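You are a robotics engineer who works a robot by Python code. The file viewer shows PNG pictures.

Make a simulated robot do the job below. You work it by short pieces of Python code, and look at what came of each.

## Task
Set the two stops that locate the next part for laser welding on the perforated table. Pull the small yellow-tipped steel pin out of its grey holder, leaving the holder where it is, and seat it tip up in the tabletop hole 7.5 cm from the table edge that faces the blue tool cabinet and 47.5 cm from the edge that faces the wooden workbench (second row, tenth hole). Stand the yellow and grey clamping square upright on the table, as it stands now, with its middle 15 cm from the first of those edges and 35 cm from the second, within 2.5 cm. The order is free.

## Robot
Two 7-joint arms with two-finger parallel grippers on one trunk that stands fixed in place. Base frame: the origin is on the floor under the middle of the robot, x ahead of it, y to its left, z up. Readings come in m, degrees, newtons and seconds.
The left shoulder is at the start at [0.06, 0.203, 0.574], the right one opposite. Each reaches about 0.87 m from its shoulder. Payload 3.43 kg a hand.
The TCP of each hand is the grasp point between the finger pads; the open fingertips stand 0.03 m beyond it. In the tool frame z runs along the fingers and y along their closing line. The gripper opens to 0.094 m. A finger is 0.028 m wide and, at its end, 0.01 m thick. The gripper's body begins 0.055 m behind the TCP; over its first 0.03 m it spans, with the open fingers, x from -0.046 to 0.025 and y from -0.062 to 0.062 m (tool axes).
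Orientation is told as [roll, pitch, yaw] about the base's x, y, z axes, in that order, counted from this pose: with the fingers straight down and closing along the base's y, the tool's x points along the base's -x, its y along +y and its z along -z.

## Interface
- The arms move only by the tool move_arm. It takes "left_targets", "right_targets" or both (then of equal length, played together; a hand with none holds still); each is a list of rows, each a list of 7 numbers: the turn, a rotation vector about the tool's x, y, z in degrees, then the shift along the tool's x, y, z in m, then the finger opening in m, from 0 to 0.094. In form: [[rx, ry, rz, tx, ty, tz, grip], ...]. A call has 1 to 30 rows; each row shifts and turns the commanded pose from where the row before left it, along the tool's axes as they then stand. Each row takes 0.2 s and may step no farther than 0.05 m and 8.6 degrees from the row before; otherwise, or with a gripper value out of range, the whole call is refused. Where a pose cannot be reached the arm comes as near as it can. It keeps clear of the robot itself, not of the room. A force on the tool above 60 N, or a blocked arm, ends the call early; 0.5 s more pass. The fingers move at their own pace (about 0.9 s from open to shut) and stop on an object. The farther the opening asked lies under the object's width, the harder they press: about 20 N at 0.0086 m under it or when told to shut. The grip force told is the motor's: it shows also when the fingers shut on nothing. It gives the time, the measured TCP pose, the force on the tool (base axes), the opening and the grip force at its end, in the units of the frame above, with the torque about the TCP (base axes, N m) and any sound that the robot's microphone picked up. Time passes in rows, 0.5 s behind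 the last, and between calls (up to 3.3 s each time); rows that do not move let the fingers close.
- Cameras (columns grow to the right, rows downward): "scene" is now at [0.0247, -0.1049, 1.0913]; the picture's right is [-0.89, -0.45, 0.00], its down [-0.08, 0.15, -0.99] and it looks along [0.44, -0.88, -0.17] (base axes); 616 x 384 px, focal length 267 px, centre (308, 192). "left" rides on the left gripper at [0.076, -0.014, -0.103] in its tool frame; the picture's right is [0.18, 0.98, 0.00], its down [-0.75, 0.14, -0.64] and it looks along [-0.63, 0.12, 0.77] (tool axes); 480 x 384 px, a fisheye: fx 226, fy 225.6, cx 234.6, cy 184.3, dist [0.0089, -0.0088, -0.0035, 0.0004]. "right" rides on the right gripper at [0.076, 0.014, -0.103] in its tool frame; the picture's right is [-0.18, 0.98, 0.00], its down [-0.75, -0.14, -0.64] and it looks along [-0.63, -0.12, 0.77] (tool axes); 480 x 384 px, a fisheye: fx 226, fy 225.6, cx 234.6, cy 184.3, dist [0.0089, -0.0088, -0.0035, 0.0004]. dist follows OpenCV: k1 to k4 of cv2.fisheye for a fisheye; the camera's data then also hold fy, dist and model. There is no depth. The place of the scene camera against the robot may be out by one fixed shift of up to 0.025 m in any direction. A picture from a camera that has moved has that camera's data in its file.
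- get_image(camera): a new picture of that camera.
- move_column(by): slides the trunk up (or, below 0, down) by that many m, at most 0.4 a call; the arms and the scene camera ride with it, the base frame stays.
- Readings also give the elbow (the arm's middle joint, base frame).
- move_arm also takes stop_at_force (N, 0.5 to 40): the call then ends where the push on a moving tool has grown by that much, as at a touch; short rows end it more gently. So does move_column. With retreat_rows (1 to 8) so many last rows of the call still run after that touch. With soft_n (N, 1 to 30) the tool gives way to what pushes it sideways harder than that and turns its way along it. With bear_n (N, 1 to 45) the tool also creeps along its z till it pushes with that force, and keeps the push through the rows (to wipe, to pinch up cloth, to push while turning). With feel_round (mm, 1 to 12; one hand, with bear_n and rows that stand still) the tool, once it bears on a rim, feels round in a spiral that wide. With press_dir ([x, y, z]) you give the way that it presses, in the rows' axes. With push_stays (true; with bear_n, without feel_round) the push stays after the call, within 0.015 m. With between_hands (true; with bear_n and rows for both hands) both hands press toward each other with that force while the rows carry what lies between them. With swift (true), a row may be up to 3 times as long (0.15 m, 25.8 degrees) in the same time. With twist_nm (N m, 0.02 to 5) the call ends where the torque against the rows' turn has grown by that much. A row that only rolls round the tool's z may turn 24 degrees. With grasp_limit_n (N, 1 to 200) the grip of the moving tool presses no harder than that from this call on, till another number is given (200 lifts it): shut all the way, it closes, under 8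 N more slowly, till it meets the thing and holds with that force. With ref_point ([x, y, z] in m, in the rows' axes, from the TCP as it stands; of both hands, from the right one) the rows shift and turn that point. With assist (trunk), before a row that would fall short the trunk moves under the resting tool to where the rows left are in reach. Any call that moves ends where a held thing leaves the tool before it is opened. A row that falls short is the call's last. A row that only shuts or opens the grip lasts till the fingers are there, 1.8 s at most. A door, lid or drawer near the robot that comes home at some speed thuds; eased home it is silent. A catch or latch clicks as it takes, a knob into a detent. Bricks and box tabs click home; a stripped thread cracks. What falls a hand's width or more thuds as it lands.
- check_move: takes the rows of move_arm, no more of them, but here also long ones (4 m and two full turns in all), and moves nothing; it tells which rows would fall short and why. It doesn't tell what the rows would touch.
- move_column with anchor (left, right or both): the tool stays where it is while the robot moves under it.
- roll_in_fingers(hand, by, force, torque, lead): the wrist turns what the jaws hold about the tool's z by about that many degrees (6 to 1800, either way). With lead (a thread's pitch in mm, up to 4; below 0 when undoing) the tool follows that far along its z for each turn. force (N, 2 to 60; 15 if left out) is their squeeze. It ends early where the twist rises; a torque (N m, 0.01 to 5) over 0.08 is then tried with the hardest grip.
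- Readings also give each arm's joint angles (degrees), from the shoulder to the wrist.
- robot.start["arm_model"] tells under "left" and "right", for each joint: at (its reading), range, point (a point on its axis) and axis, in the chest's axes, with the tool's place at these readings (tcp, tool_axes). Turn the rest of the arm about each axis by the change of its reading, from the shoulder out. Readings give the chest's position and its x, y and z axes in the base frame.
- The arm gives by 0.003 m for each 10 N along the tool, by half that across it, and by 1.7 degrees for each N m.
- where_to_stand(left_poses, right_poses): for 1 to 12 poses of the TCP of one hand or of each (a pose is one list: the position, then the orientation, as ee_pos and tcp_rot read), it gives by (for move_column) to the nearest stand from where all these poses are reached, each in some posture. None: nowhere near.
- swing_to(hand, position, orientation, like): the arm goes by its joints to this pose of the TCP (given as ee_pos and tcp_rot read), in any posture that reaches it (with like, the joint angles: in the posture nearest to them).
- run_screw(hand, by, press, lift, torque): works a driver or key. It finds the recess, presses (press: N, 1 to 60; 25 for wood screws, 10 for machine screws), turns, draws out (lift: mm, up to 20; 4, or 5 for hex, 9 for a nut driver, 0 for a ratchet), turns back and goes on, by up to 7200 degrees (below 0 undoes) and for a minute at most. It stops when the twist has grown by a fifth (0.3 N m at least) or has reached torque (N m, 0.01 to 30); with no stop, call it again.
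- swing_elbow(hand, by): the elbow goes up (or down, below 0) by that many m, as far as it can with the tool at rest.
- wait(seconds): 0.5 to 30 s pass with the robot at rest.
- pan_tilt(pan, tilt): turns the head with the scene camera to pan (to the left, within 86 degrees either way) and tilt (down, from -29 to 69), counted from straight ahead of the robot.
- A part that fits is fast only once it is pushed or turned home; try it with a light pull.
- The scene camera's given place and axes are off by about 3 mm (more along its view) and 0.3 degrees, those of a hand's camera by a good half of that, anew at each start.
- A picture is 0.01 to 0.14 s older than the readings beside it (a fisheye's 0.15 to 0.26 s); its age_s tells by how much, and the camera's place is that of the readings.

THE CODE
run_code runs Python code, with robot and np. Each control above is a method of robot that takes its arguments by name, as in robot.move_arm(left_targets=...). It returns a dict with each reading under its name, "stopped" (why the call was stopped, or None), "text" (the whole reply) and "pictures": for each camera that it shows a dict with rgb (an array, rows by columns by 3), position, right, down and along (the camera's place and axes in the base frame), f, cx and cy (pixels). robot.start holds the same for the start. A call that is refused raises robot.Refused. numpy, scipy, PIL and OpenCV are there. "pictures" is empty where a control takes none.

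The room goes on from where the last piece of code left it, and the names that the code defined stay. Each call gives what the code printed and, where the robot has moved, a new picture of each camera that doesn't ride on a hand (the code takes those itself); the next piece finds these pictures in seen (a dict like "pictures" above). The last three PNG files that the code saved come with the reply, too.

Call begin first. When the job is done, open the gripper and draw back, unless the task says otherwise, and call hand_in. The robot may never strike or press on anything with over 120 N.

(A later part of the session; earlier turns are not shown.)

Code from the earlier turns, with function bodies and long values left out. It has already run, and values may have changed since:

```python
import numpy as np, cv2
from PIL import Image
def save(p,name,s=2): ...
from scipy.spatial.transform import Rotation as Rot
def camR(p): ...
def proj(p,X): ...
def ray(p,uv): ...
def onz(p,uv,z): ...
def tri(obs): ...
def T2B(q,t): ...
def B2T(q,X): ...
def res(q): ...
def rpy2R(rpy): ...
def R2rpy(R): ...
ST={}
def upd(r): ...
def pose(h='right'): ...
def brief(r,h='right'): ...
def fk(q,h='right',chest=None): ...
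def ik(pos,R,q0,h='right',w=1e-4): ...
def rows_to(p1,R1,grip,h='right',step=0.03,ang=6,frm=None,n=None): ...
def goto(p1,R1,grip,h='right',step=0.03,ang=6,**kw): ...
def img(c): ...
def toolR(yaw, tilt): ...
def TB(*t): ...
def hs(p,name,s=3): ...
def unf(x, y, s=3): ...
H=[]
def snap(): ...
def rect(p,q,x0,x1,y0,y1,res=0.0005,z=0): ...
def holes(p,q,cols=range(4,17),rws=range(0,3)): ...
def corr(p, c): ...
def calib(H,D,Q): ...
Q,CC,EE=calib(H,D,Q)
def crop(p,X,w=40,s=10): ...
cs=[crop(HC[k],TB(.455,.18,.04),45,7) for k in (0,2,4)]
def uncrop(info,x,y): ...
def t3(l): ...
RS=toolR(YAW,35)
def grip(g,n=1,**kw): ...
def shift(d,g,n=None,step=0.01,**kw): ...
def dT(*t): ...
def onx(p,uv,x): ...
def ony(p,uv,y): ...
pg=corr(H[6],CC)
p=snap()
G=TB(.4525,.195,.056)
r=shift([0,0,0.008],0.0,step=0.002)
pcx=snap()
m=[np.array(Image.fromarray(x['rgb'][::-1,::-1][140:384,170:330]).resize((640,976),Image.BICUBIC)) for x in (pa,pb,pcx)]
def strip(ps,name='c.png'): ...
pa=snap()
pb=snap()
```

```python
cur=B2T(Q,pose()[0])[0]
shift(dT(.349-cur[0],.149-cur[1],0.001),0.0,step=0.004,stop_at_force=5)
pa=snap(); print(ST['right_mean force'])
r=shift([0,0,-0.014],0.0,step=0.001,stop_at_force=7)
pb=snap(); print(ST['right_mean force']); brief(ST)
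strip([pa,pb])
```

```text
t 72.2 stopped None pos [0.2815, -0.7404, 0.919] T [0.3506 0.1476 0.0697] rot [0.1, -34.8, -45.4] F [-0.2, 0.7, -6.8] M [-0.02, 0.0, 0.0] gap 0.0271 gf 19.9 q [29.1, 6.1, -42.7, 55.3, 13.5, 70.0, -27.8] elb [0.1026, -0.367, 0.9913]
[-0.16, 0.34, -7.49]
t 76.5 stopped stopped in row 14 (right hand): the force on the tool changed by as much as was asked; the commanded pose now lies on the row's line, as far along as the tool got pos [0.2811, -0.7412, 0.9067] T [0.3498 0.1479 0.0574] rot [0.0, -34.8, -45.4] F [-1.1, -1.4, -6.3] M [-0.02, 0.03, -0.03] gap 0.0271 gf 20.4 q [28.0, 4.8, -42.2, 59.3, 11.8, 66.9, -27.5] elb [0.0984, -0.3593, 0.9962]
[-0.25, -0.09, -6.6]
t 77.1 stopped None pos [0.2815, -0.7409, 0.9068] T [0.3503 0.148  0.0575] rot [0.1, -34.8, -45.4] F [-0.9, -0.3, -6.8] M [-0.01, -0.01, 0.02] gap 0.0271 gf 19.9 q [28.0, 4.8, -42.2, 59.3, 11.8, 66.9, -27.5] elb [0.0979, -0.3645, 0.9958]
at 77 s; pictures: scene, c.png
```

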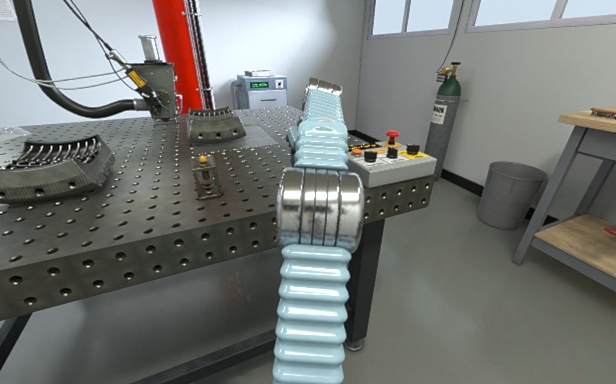

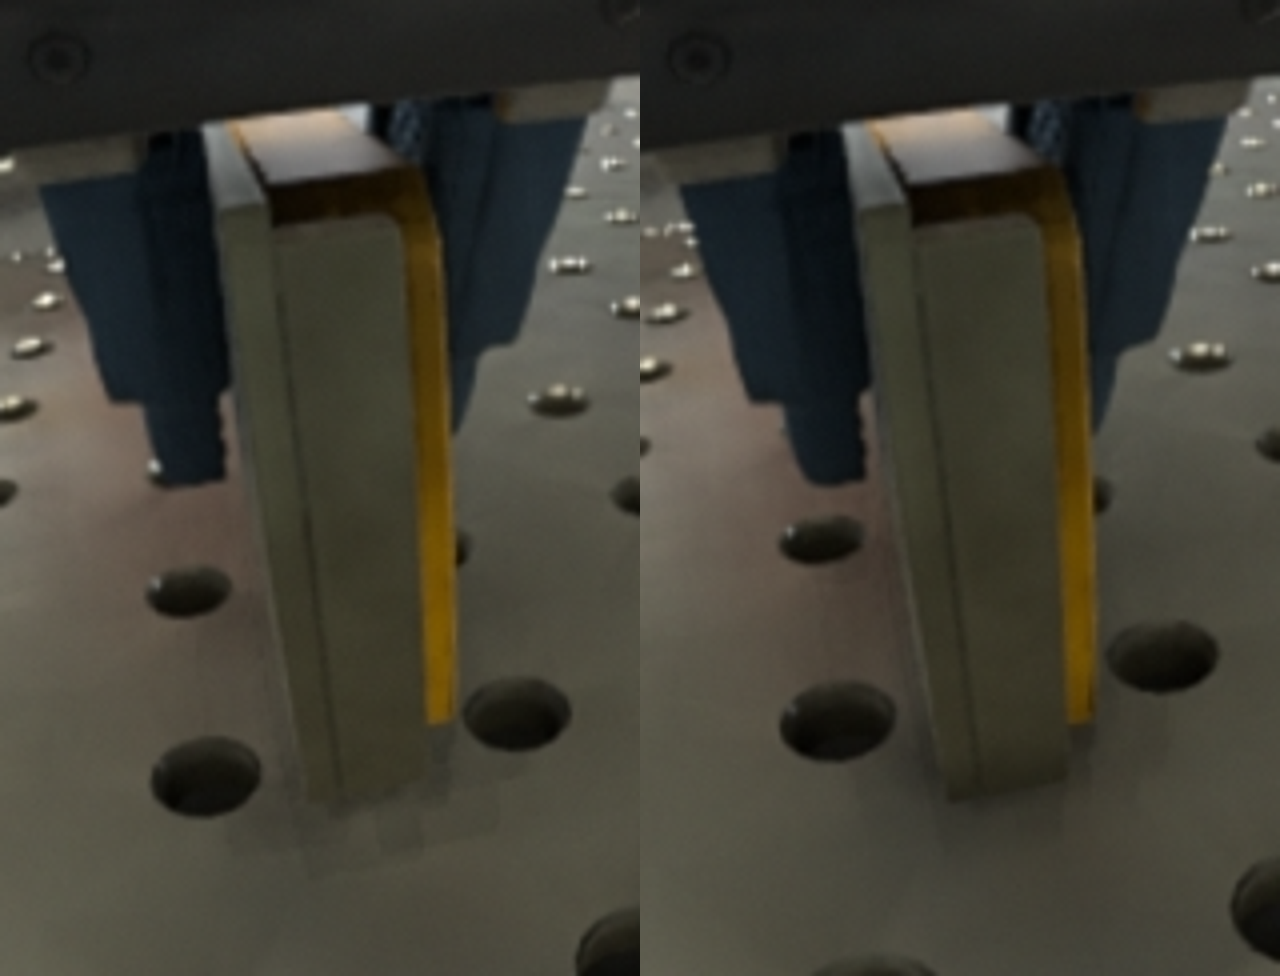

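```python
for i in range(3):
    shift([0,0,-0.0008],0.0,n=1); upd(robot.wait(seconds=0.6)); print(ST['right_mean force'])
    if ST['right_mean force'][2]>-2.5: break
if ST['right_mean force'][2]>-4:
    grip(0.034); grip(0.06)
    shift(-0.085*RS[:,2],0.06,step=0.01)
    p=snap(); hs(p,'h.png')
```

```text
t 77.5 stopped None pos [0.2813, -0.7407, 0.9067] T [0.3503 0.1477 0.0574] rot [0.1, -34.8, -45.4] F [1.0, 1.1, -4.2] M [0.0, -0.07, 0.01] gap 0.0271 gf 19.8 q [28.0, 4.7, -42.2, 59.5, 11.8, 66.8, -27.6] elb [0.0959, -0.3629, 0.9947]
[0.51, 0.39, -4.47]
t 78.6 stopped None pos [0.282, -0.7401, 0.9067] T [0.3512 0.1478 0.0574] rot [0.0, -34.9, -45.4] F [0.2, -2.0, 0.5] M [0.13, 0.17, 0.02] gap 0.0271 gf 19.9 q [27.8, 4.6, -42.2, 59.6, 11.5, 66.6, -27.4] elb [0.0959, -0.3629, 0.9947]
[-0.35, -0.82, -0.83]
t 80.8 stopped None pos [0.2797, -0.7388, 0.9078] T [0.3505 0.1452 0.0585] rot [0.1, -34.8, -45.4] F [0.0, -0.1, -0.9] M [0.02, -0.04, 0.01] gap 0.0338 gf 0.1 q [27.8, 4.5, -42.1, 59.6, 11.5, 66.9, -27.4] elb [0.0963, -0.3626, 0.9966]
t 81.5 stopped None pos [0.2799, -0.7391, 0.9076] T [0.3504 0.1456 0.0583] rot [0.1, -34.6, -45.4] F [1.1, 0.6, 0.6] M [-0.04, -0.01, -0.03] gap 0.06 gf 0.1 q [27.9, 4.7, -42.2, 59.4, 11.7, 67.1, -27.5] elb [0.0986, -0.3642, 0.9953]
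t 83.8 stopped None pos [0.2467, -0.7065, 0.9728] T [0.3499 0.0991 0.1235] rot [0.1, -34.6, -45.4] F [0.7, -0.5, -0.1] M [0.03, -0.03, 0.02] gap 0.06 gf 0.1 q [25.6, -0.6, -40.5, 52.4, 5.6, 77.7, -24.3] elb [0.0755, -0.3511, 1.0049]
at 84 s; pictures: scene, h.png
```

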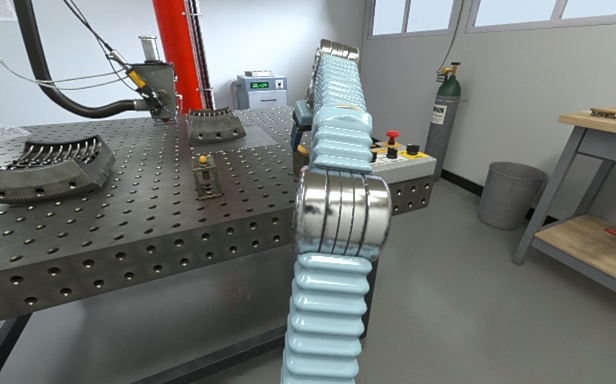

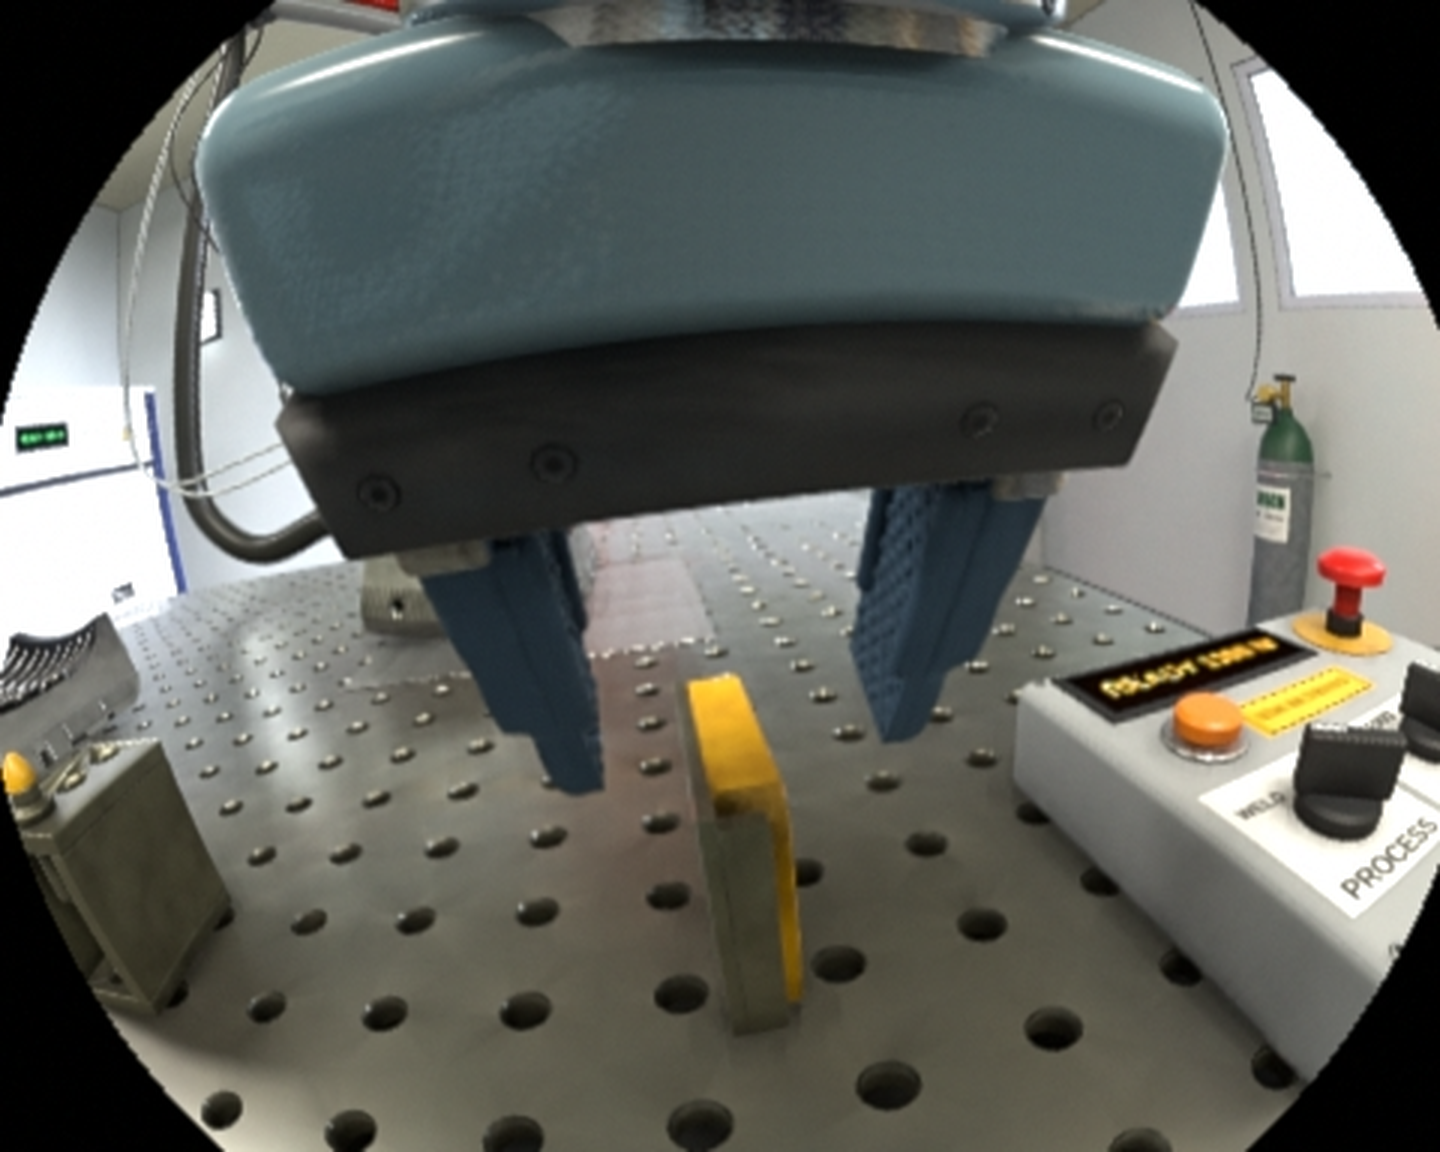

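```python
pc=corr(H[-1],CC)
print([B2T(Q,onz(pc,unf(*uv),Q[2]))[0].round(4) for uv in [(733,1033),(787,1025)]],[B2T(Q,onz(pc,unf(*uv),Q[2]+.08))[0].round(4) for uv in [(680,681),(737,675)]])
goto(TB(.35,.06,.14),RS,0.06)
goto(TB(.60,.05,.13),RS,0.06); PA=snap()
goto(TB(.60,.10,.12),RS,0.06); PB=snap()
hs(PB,'h.png')
a,ia=crop(corr(PB,CC),TB(.6,.125,.08),50,12); Image.fromarray(a).save('c.png')
```

```text
[array([0.3621, 0.1063, 0.    ]), array([0.3464, 0.1054, 0.    ])] [array([0.3589, 0.1883, 0.08  ]), array([0.3399, 0.1859, 0.08  ])]
t 85.5 stopped None pos [0.2195, -0.677, 0.9916] T [0.3514 0.059  0.1423] rot [-0.1, -34.9, -45.2] F [0.6, 0.0, 0.4] M [-0.01, -0.01, -0.01] gap 0.06 gf 0.0 q [22.9, -8.8, -34.1, 57.7, -4.7, 78.3, -19.8] elb [0.0325, -0.3313, 1.011]
t 87.7 stopped None pos [0.3846, -0.4952, 0.9794] T [0.5967 0.0466 0.1301] rot [0.1, -35.1, -45.2] F [0.1, -0.6, -0.9] M [-0.02, 0.03, 0.02] gap 0.06 gf 0.1 q [20.8, -12.1, 8.0, 79.2, -33.6, 75.1, 25.3] elb [0.0251, -0.303, 1.0214]
t 89.2 stopped None pos [0.4259, -0.5305, 0.9687] T [0.6011 0.1008 0.1194] rot [-0.2, -35.2, -45.2] F [-0.1, 0.3, 0.0] M [-0.02, -0.02, -0.03] gap 0.06 gf 0.1 q [21.8, -3.9, 6.0, 71.0, -33.3, 73.6, 23.0] elb [0.0719, -0.3213, 1.0176]
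at 90 s; pictures: scene, h.png, c.png
```

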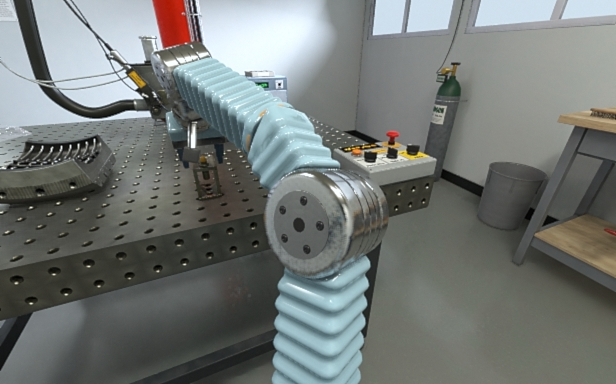

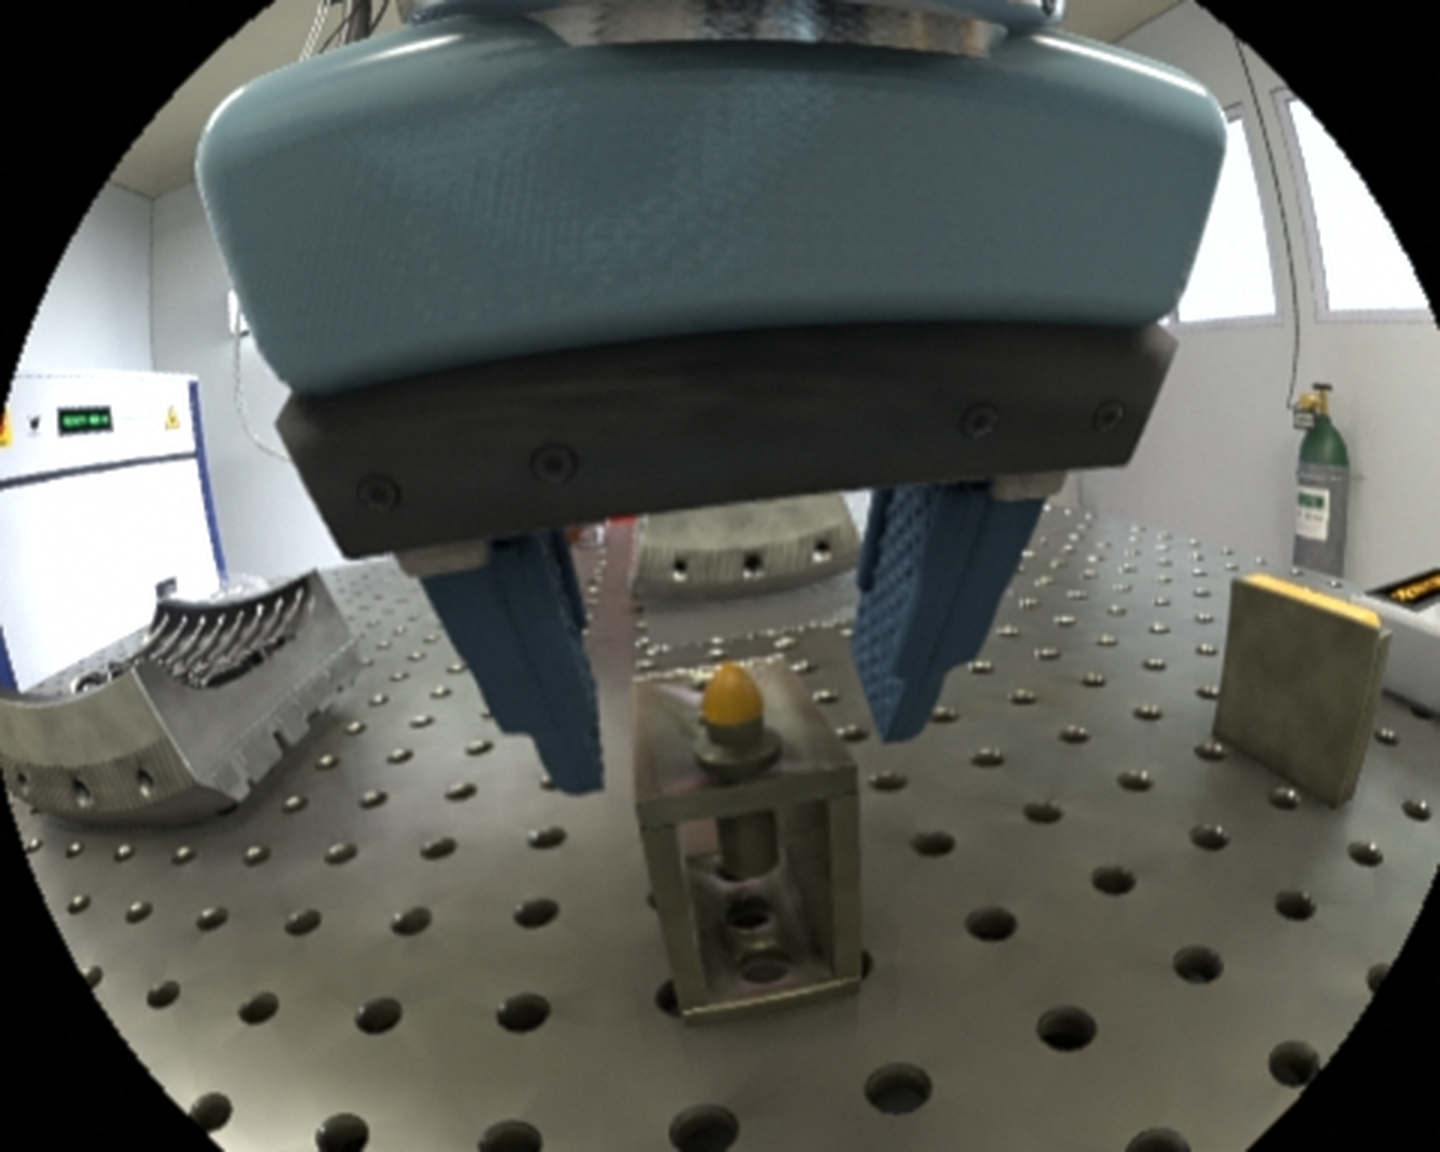

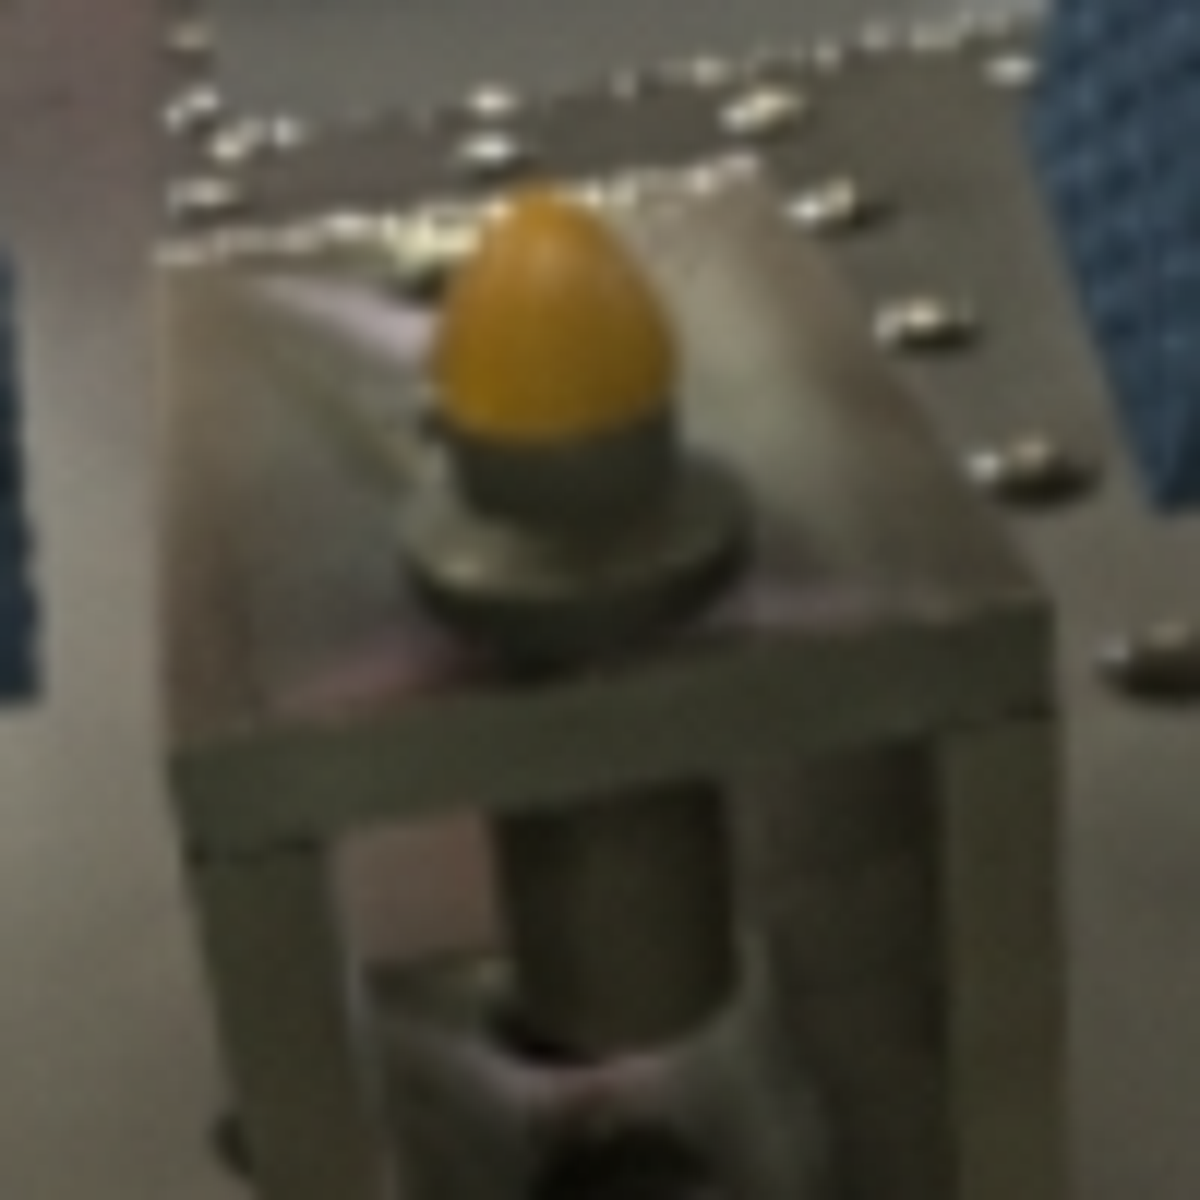

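```python
use=[0,1,2,3,4,5,8,9]+[len(H)-3,len(H)-2,len(H)-1]
HH=[H[i] for i in use]
D=[holes(corr(p,CC),Q) for p in HH]; print([len(d) for d in D])
Qold=Q.copy()
Q,CC,EE=calib(HH,D,Q)
pB=corr(PB,CC+EE[-1]); pA=corr(PA,CC+EE[-2]); p9=corr(H[9],CC+EE[7]); p8=corr(H[8],CC+EE[6])
cs=[crop(p,TB(.6,.125,.085),26,12) for p in (pA,p9,p8)]
Image.fromarray(np.hstack([c[0] for c in cs])).save('c.png')
for nm,uv in [('tip',(540,182)),('yL',(437,385)),('yR',(675,365)),('collarL',(400,540)),('collarR',(755,505)),('shL',(505,930)),('shR',(735,900)),('shbL',(520,1010)),('shbR',(742,975))]:
    print(nm,ony(pB,uncrop(ia,*uv),0.1255))
for nm,uv,y in [('holderFL',(168,762),.1135),('holderFR',(1052,598),.1135),('plateL',(188,855),.1135),('yel bottom',(560,440),.119),('cyl bottom',(575,535),.119),('collar top',(580,590),.1155),('collar bot',(590,645),.1155),('shank bot',(640,1052),.1185)]:
    print(nm,ony(pB,uncrop(ia,*uv),y))
```

```text
Traceback (most recent call last):
  File "code27", line 4, in <module>
    D=[holes(corr(p,CC),Q) for p in HH]; print([len(d) for d in D])
       ~~~~~^^^^^^^^^^^^^^
  File "code11", line 24, in holes
    c=cv2.convexHull(max(cs,key=cv2.contourArea)); M=cv2.moments(c)
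                     ~~~^^^^^^^^^^^^^^^^^^^^^^^^
ValueError: max() iterable argument is empty
at 90 s; pictures: none, as the robot has not moved
```

```python
_h=holes
def holes2(p,q,cols=range(4,17),rws=range(0,3)):
    o=[]
    for i in cols:
        for j in rws:
            try: o+=_h(p,q,[i],[j])
            except ValueError: pass
    return o
D=[holes2(corr(p,CC),Q) for p in HH]; print([len(d) for d in D])
Qold=Q.copy()
Q,CC,EE=calib(HH,D,Q)
pB=corr(PB,CC+EE[-1]); pA=corr(PA,CC+EE[-2]); p9=corr(H[9],CC+EE[7]); p8=corr(H[8],CC+EE[6])
cs=[crop(p,TB(.6,.125,.085),26,12) for p in (pA,p9,p8)]
Image.fromarray(np.hstack([c[0] for c in cs])).save('c.png')
for nm,uv in [('tip',(540,182)),('yL',(437,385)),('yR',(675,365)),('collarL',(400,540)),('collarR',(755,505)),('shL',(505,930)),('shR',(735,900)),('shbL',(520,1010)),('shbR',(742,975))]:
    print(nm,ony(pB,uncrop(ia,*uv),0.1255))
for nm,uv,y in [('holderFL',(168,762),.1135),('holderFR',(1052,598),.1135),('plateL',(188,855),.1135),('yel bottom',(560,440),.119),('cyl bottom',(575,535),.119),('collar top',(580,590),.1155),('collar bot',(590,645),.1155),('shank bot',(640,1052),.1185)]:
    print(nm,ony(pB,uncrop(ia,*uv),y))
```

```text
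[31, 29, 25, 15, 33, 3, 15, 5, 6, 22, 10]
Q [-0.0714 -0.8837  0.8501  0.7848] 44.96681270322763 cam [ 0.35 -0.03  0.15] [ 0.      0.0009 -0.0017] rms 0.47882815782757754 sd [0.0008 0.0008 0.0011 0.0013 0.0012 0.0013 0.0008 0.0007 0.001  0.0006]
[[-0.02 -0.08 -0.01  0.53 -0.04 -0.54]
 [ 0.06  0.01  0.05 -0.31  0.44 -0.1 ]
 [-0.01  0.04 -0.03  0.05 -0.53  0.51]
 [ 0.   -0.04 -0.02  0.06 -0.05  0.29]
 [-0.03  0.02 -0.04  0.05 -0.12  0.01]
 [-0.    0.01 -0.    0.03 -0.   -0.03]
 [-0.01 -0.02  0.08 -0.28 -0.08  0.08]
 [ 0.01  0.03  0.04 -0.09  0.13 -0.11]
 [ 0.01  0.03 -0.01 -0.11  0.14 -0.05]
 [ 0.03 -0.02  0.05  0.03  0.06  0.15]
 [-0.01 -0.   -0.06  0.16  0.01 -0.2 ]]
tip [0.5998 0.1255 0.1061]
yL [0.6072 0.1255 0.0944]
yR [0.593  0.1255 0.0933]
collarL [0.6107 0.1255 0.0846]
collarR [0.589  0.1255 0.083 ]
shL [0.6077 0.1255 0.0548]
shR [0.5925 0.1255 0.0539]
shbL [0.6075 0.1255 0.048 ]
shbR [0.5925 0.1255 0.0475]
holderFL [0.626  0.1135 0.0787]
holderFR [0.5739 0.1135 0.0796]
plateL [0.626  0.1135 0.0722]
yel bottom [0.6011 0.119  0.0927]
cyl bottom [0.6008 0.119  0.0865]
collar top [0.6013 0.1155 0.0847]
collar bot [0.6011 0.1155 0.081 ]
shank bot [0.6006 0.1185 0.0482]
at 90 s; pictures: c.png
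```

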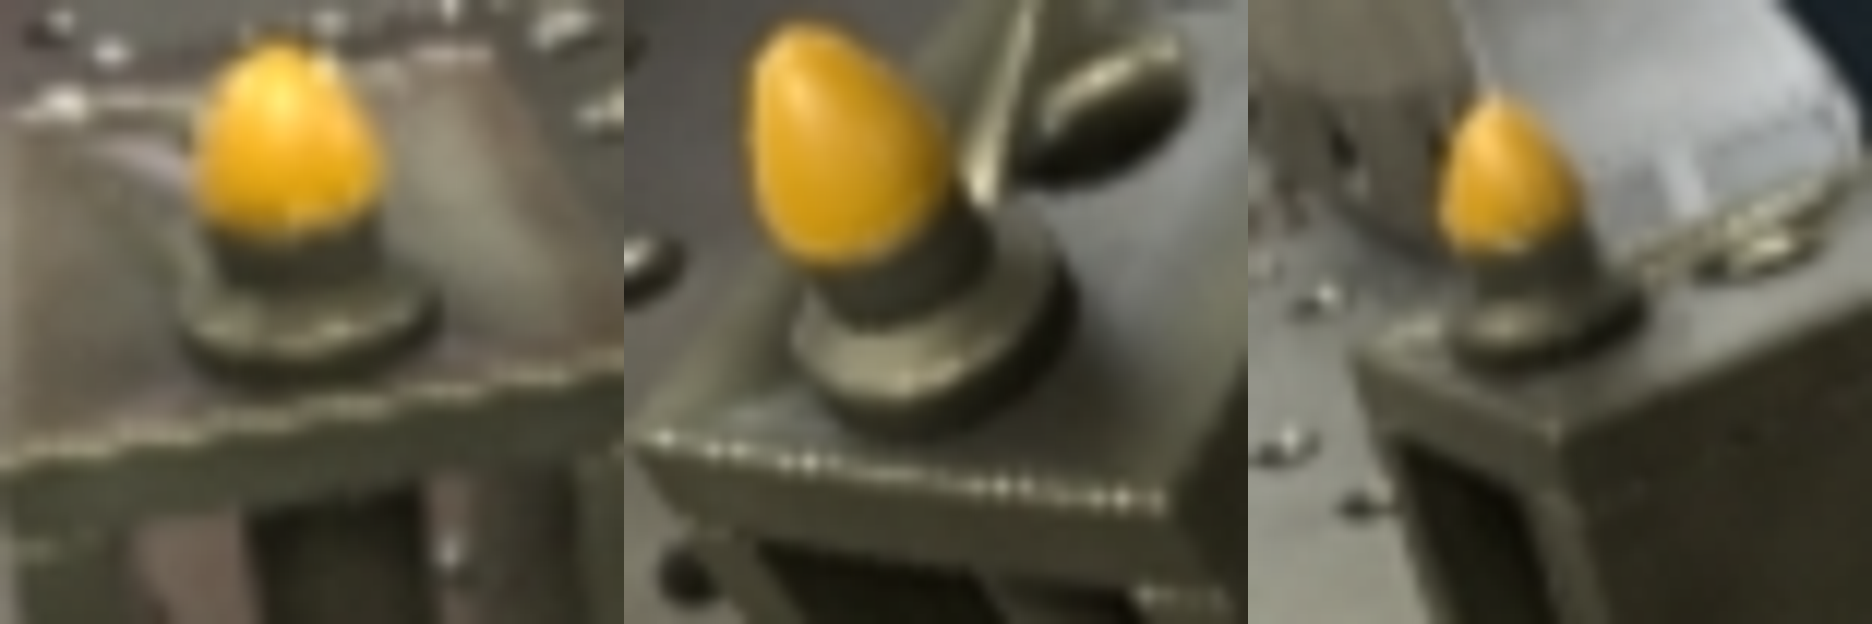

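```python
def toolpt(p,uv,ytool):
    pos,R=p['tcp']; pc=corr(p,CC); o=R.T@(pc['position']-pos); d=R.T@ray(pc,uv); return (o+d*(ytool-o[1])/d[1]).round(4)
im=H[8]['rgb'][::-1,::-1].astype(float); im=np.clip(255*(im/160)**0.8,0,255).astype(np.uint8)
a=np.array(Image.fromarray(im[170:280,110:190]).resize((800,1100),Image.BICUBIC)); b=np.array(Image.fromarray(im[150:260,290:370]).resize((800,1100),Image.BICUBIC))
Image.fromarray(np.hstack([a,b])).save('c.png')
for uv in [(916,635),(955,727),(935,575),(957,482)]: print(uv,toolpt(H[8],unf(*uv),-.047))
for uv in [(525,688),(528,798),(505,640),(472,545)]: print(uv,toolpt(H[8],unf(*uv),.047))
```

```text
(916, 635) [-0.0133 -0.047   0.0272]
(955, 727) [ 0.0136 -0.047   0.0268]
(935, 575) [-0.0137 -0.047   0.0056]
(957, 482) [-0.016  -0.047  -0.0195]
(525, 688) [-0.0125  0.047   0.0238]
(528, 798) [0.0146 0.047  0.0246]
(505, 640) [-0.0132  0.047   0.0064]
(472, 545) [-0.0162  0.047  -0.0188]
at 90 s; pictures: c.png
```

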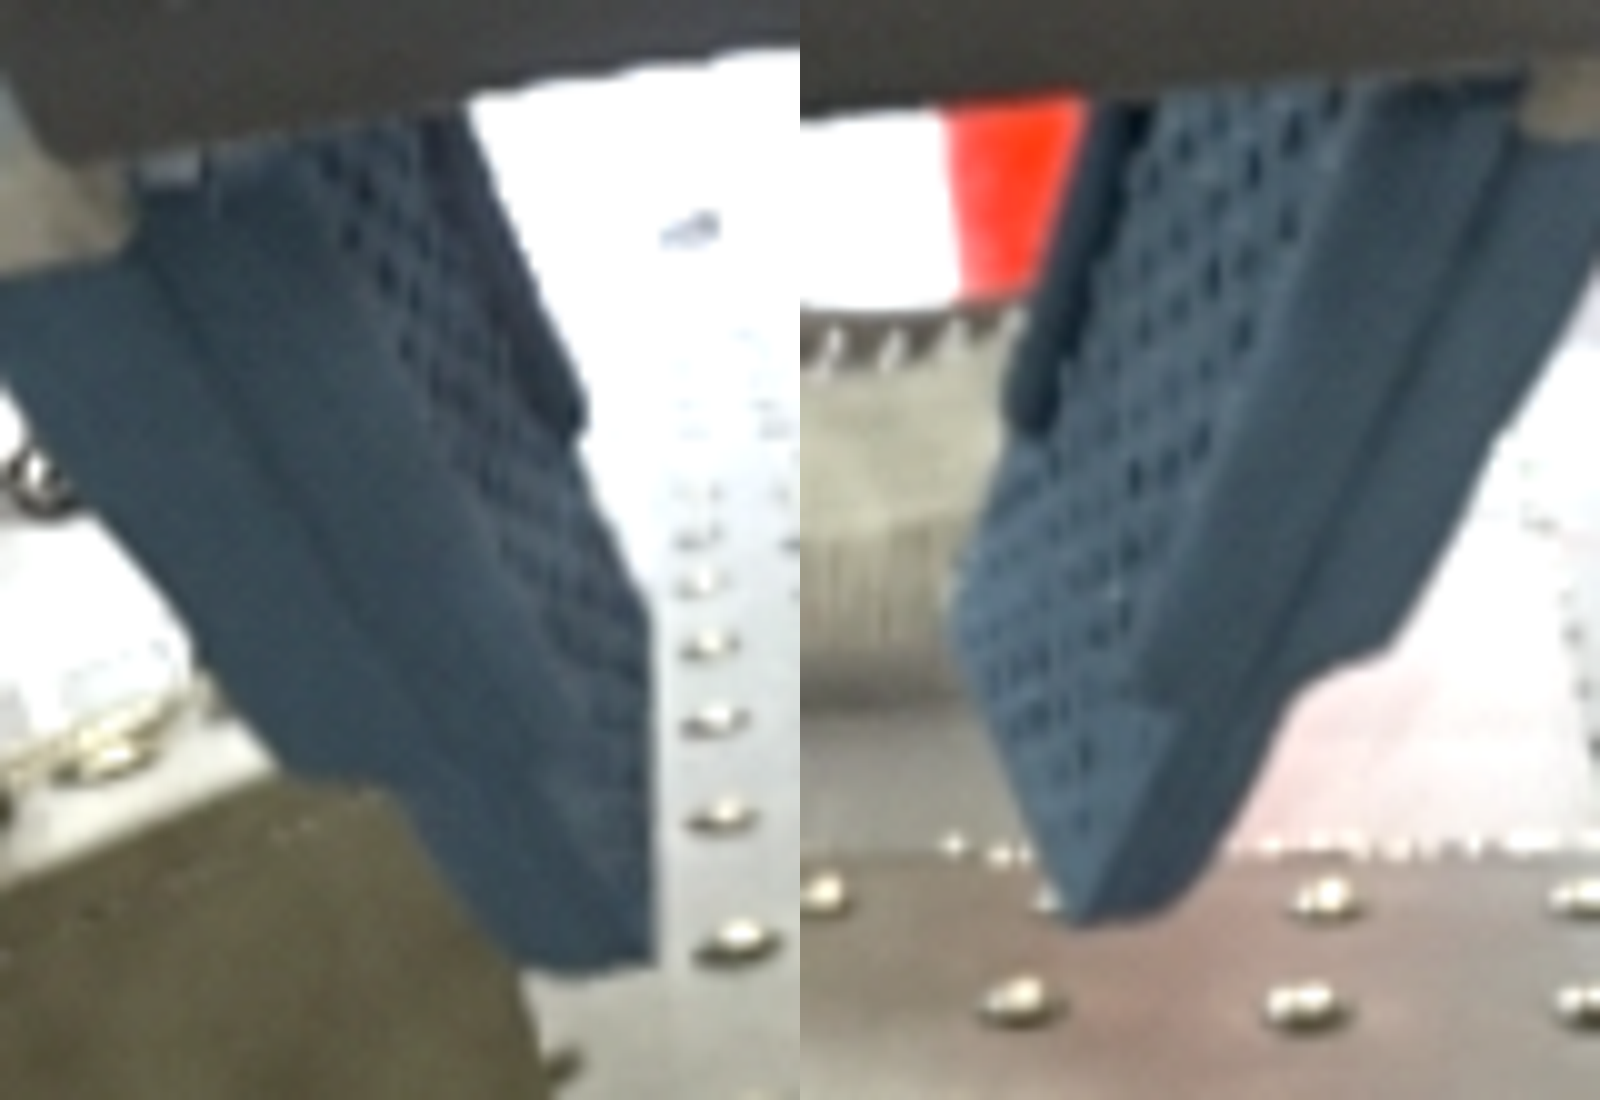

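```python
YAW=np.degrees(Q[3])-90
for tl in [20,25,28,30]:
    R=toolR(YAW,tl); wp=[TB(.6,.122,.125),TB(.6,.122,.112),TB(.6,.122,.16),TB(.6,.075,.16),TB(.475,.072,.1),TB(.475,.072,.03)]
    rows=[];fr=pose()
    for w in wp: rows+=rows_to(w,R,.03,frm=fr); fr=(w,R)
    print(tl,len(rows),robot.check_move(right_targets=rows)['text'], ik(wp[2],R,ST['right_joint angles']))
```

```text
20 16 right hand would fall short: row 6 (row 6: the arm is stretched; short by 0.013 m and 0.0 degrees; another posture of the arm reaches the last pose; with assist the robot looks for a place from which the rows are in reach) (array([ 17.60943787,  24.50813666,   4.11472217,  12.73337954,
       -33.20016666, 112.99671551,   6.63163285]), np.float64(0.008375955400416022))
25 15 every row is in reach (array([ 18.94832442,  16.60887003,   6.24506439,  28.30434384,
       -33.15707993, 102.74680297,  11.28554587]), np.float64(3.236280057517371e-05))
28 15 every row is in reach (array([ 19.69770124,  11.73518284,   6.6184452 ,  37.85714355,
       -32.88802088,  95.94826393,  13.86339552]), np.float64(1.5988741737978208e-05))
30 14 every row is in reach (array([ 20.01156354,   9.24578281,   6.73769769,  42.67133814,
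       -33.0029044 ,  92.08283783,  15.14792231]), np.float64(1.1568026570220101e-05))
at 90 s; pictures: scene
```

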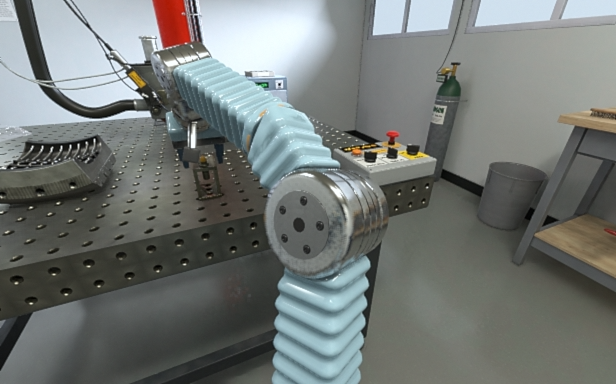

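```python
RP=toolR(YAW,27)
def settle(t,R,g,tol=0.0005,n=4):
    for i in range(n):
        p0,R0_=pose(); e=np.linalg.norm(t-p0); a=np.degrees(np.linalg.norm(Rot.from_matrix(R0_.T@R).as_rotvec()))
        if e<tol and a<0.3: break
        tt=p0+(t-p0)*(1 if e>0.004 else 0.7)
        upd(robot.move_arm(right_targets=rows_to(tt,R,g,step=0.01,ang=3)+[[0,0,0,0,0,0,g]]))
    brief(ST)
goto(TB(.6,.1205,.128),RP,0.06,step=0.01,ang=3)
grip(0.032)
settle(TB(.6,.1205,.122),RP,0.032)
pa=snap()
def strip2(ps,name='c.png'):
    m=[np.array(Image.fromarray(np.clip(255*(x['rgb'][::-1,::-1][190:340,190:300]/200.)**0.8,0,255).astype(np.uint8)).resize((660,900),Image.BICUBIC)) for x in ps]
    Image.fromarray(np.hstack(m)).save(name)
strip2([pa])
```

```text
t 90.8 stopped None pos [0.4386, -0.5443, 0.9776] T [0.6007 0.1203 0.1275] rot [0.1, -27.0, -45.4] F [0.3, 0.5, -0.8] M [-0.01, 0.03, 0.0] gap 0.06 gf 0.1 q [22.0, 6.7, 5.8, 51.2, -30.1, 88.7, 16.8] elb [0.1294, -0.3403, 1.0008]
t 91.5 stopped None pos [0.4382, -0.5444, 0.9778] T [0.6003 0.12   0.1277] rot [0.1, -26.9, -45.3] F [-0.5, -0.1, -0.5] M [0.0, 0.0, 0.0] gap 0.0322 gf 0.0 q [22.0, 6.8, 5.7, 51.1, -30.1, 88.8, 16.7] elb [0.132, -0.3399, 1.002]
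t 94.7 stopped None pos [0.439, -0.5472, 0.9706] T [0.5989 0.1226 0.1205] rot [-0.1, -27.1, -45.2] F [0.3, -0.1, 0.9] M [0.03, 0.02, 0.01] gap 0.0322 gf 0.1 q [22.3, 6.2, 5.5, 53.5, -30.0, 86.9, 17.1] elb [0.1278, -0.3426, 1.0017]
at 95 s; pictures: scene, c.png
```

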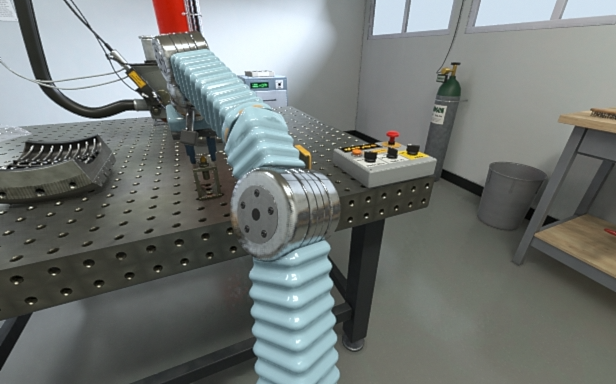

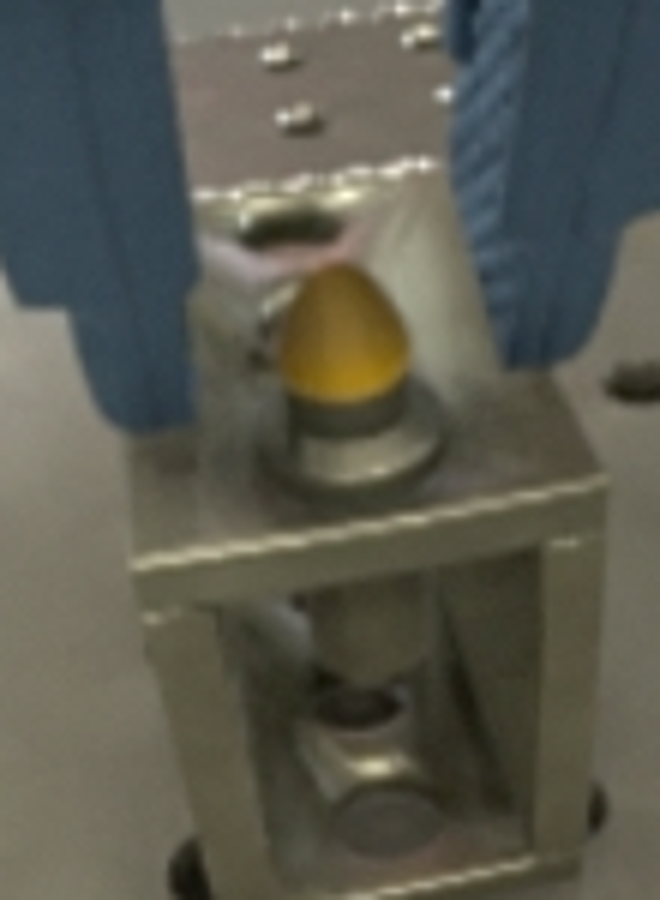

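```python
r=shift(dT(0.0005,-0.001,-0.016),0.032,step=0.001,stop_at_force=3)
pb=snap(); brief(ST); print(ST['right_mean force']); strip2([pa,pb])
```

```text
t 98.1 stopped stopped in row 11 (right hand): the force on the tool changed by as much as was asked; the commanded pose now lies on the row's line, as far along as the tool got pos [0.4382, -0.5447, 0.9642] T [0.6001 0.1203 0.1141] rot [0.0, -27.1, -44.9] F [0.3, 0.0, 0.8] M [0.04, 0.02, 0.02] gap 0.0322 gf 0.1 q [22.7, 4.9, 5.2, 56.5, -29.3, 85.0, 17.4] elb [0.1234, -0.3409, 1.0061]
t 98.7 stopped None pos [0.4383, -0.5446, 0.9643] T [0.6003 0.1203 0.1142] rot [0.0, -27.0, -45.0] F [0.0, 0.1, 1.1] M [0.0, 0.0, 0.0] gap 0.0322 gf 0.1 q [22.7, 4.9, 5.2, 56.5, -29.3, 85.1, 17.4] elb [0.1234, -0.3409, 1.0061]
[0.09, -0.18, 0.31]
at 99 s; pictures: scene, c.png
```

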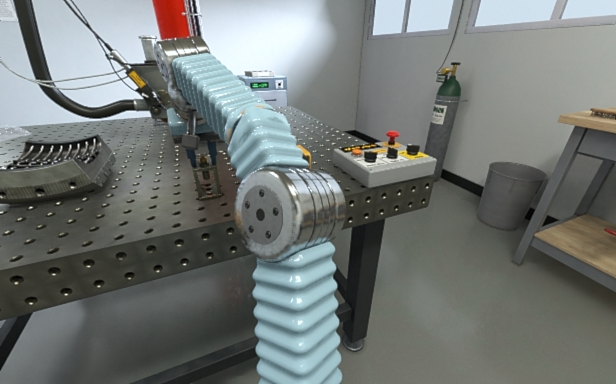

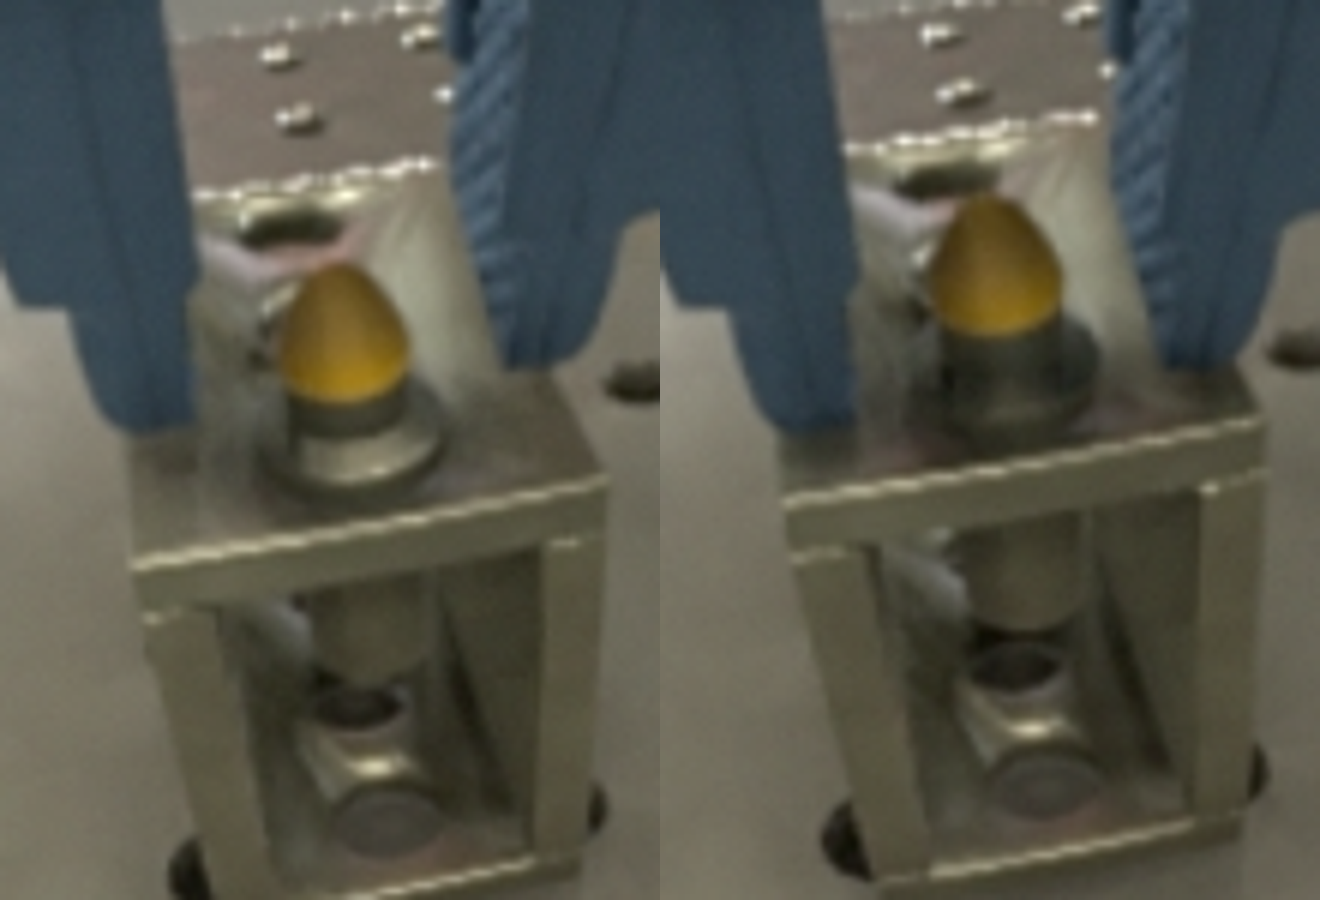

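```python
r=shift([0,0,0.005],0.032,n=5); upd(robot.wait(seconds=0.8)); brief(ST)
z=B2T(Q,pose()[0])[0][2]
if z<0.1185:
    shift([0,0,0.0008],0.032,n=1); upd(robot.wait(seconds=0.8)); brief(ST)
pa=snap()
grip(0.02); pb=snap(); brief(ST); strip2([pa,pb])
```

```text
t 100.0 stopped None pos [0.4397, -0.5449, 0.9686] T [0.601  0.1215 0.1185] rot [0.1, -27.1, -45.1] F [0.4, 0.2, 0.2] M [0.02, -0.02, 0.05] gap 0.0322 gf 0.1 q [22.4, 5.7, 5.3, 54.4, -29.5, 86.3, 17.1] elb [0.1247, -0.3434, 1.0005]
t 100.8 stopped None pos [0.4397, -0.5449, 0.9683] T [0.601  0.1215 0.1182] rot [0.1, -27.1, -45.0] F [-0.8, 0.3, -0.3] M [-0.05, -0.02, -0.01] gap 0.0322 gf 0.0 q [22.4, 5.7, 5.3, 54.4, -29.5, 86.3, 17.1] elb [0.1247, -0.3434, 1.0005]
t 101.1 stopped None pos [0.4397, -0.5449, 0.9684] T [0.601  0.1215 0.1183] rot [0.1, -27.1, -45.0] F [0.8, -0.4, 0.8] M [-0.03, 0.03, 0.01] gap 0.0322 gf 0.0 q [22.4, 5.7, 5.3, 54.4, -29.5, 86.3, 17.1] elb [0.1247, -0.3434, 1.0005]
t 101.9 stopped None pos [0.4397, -0.5449, 0.9684] T [0.601  0.1215 0.1183] rot [0.1, -27.1, -45.0] F [-0.5, 0.3, 0.2] M [0.01, -0.02, 0.01] gap 0.0322 gf 0.1 q [22.4, 5.7, 5.3, 54.4, -29.5, 86.3, 17.1] elb [0.1247, -0.3434, 1.0005]
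t 103.1 stopped None pos [0.4394, -0.545, 0.9686] T [0.6007 0.1213 0.1185] rot [0.0, -27.0, -45.1] F [0.3, -0.4, 0.1] M [-0.04, 0.04, -0.02] gap 0.0201 gf 0.0 q [22.4, 5.8, 5.3, 54.3, -29.5, 86.5, 17.0] elb [0.1247, -0.344, 1.0011]
t 103.7 stopped None pos [0.4394, -0.545, 0.9685] T [0.6007 0.1213 0.1184] rot [0.0, -27.0, -45.1] F [0.0, -0.5, -0.7] M [0.03, -0.02, 0.0] gap 0.0201 gf 0.1 q [22.4, 5.8, 5.3, 54.3, -29.5, 86.4, 17.0] elb [0.1247, -0.344, 1.0011]
at 104 s; pictures: scene, c.png
```

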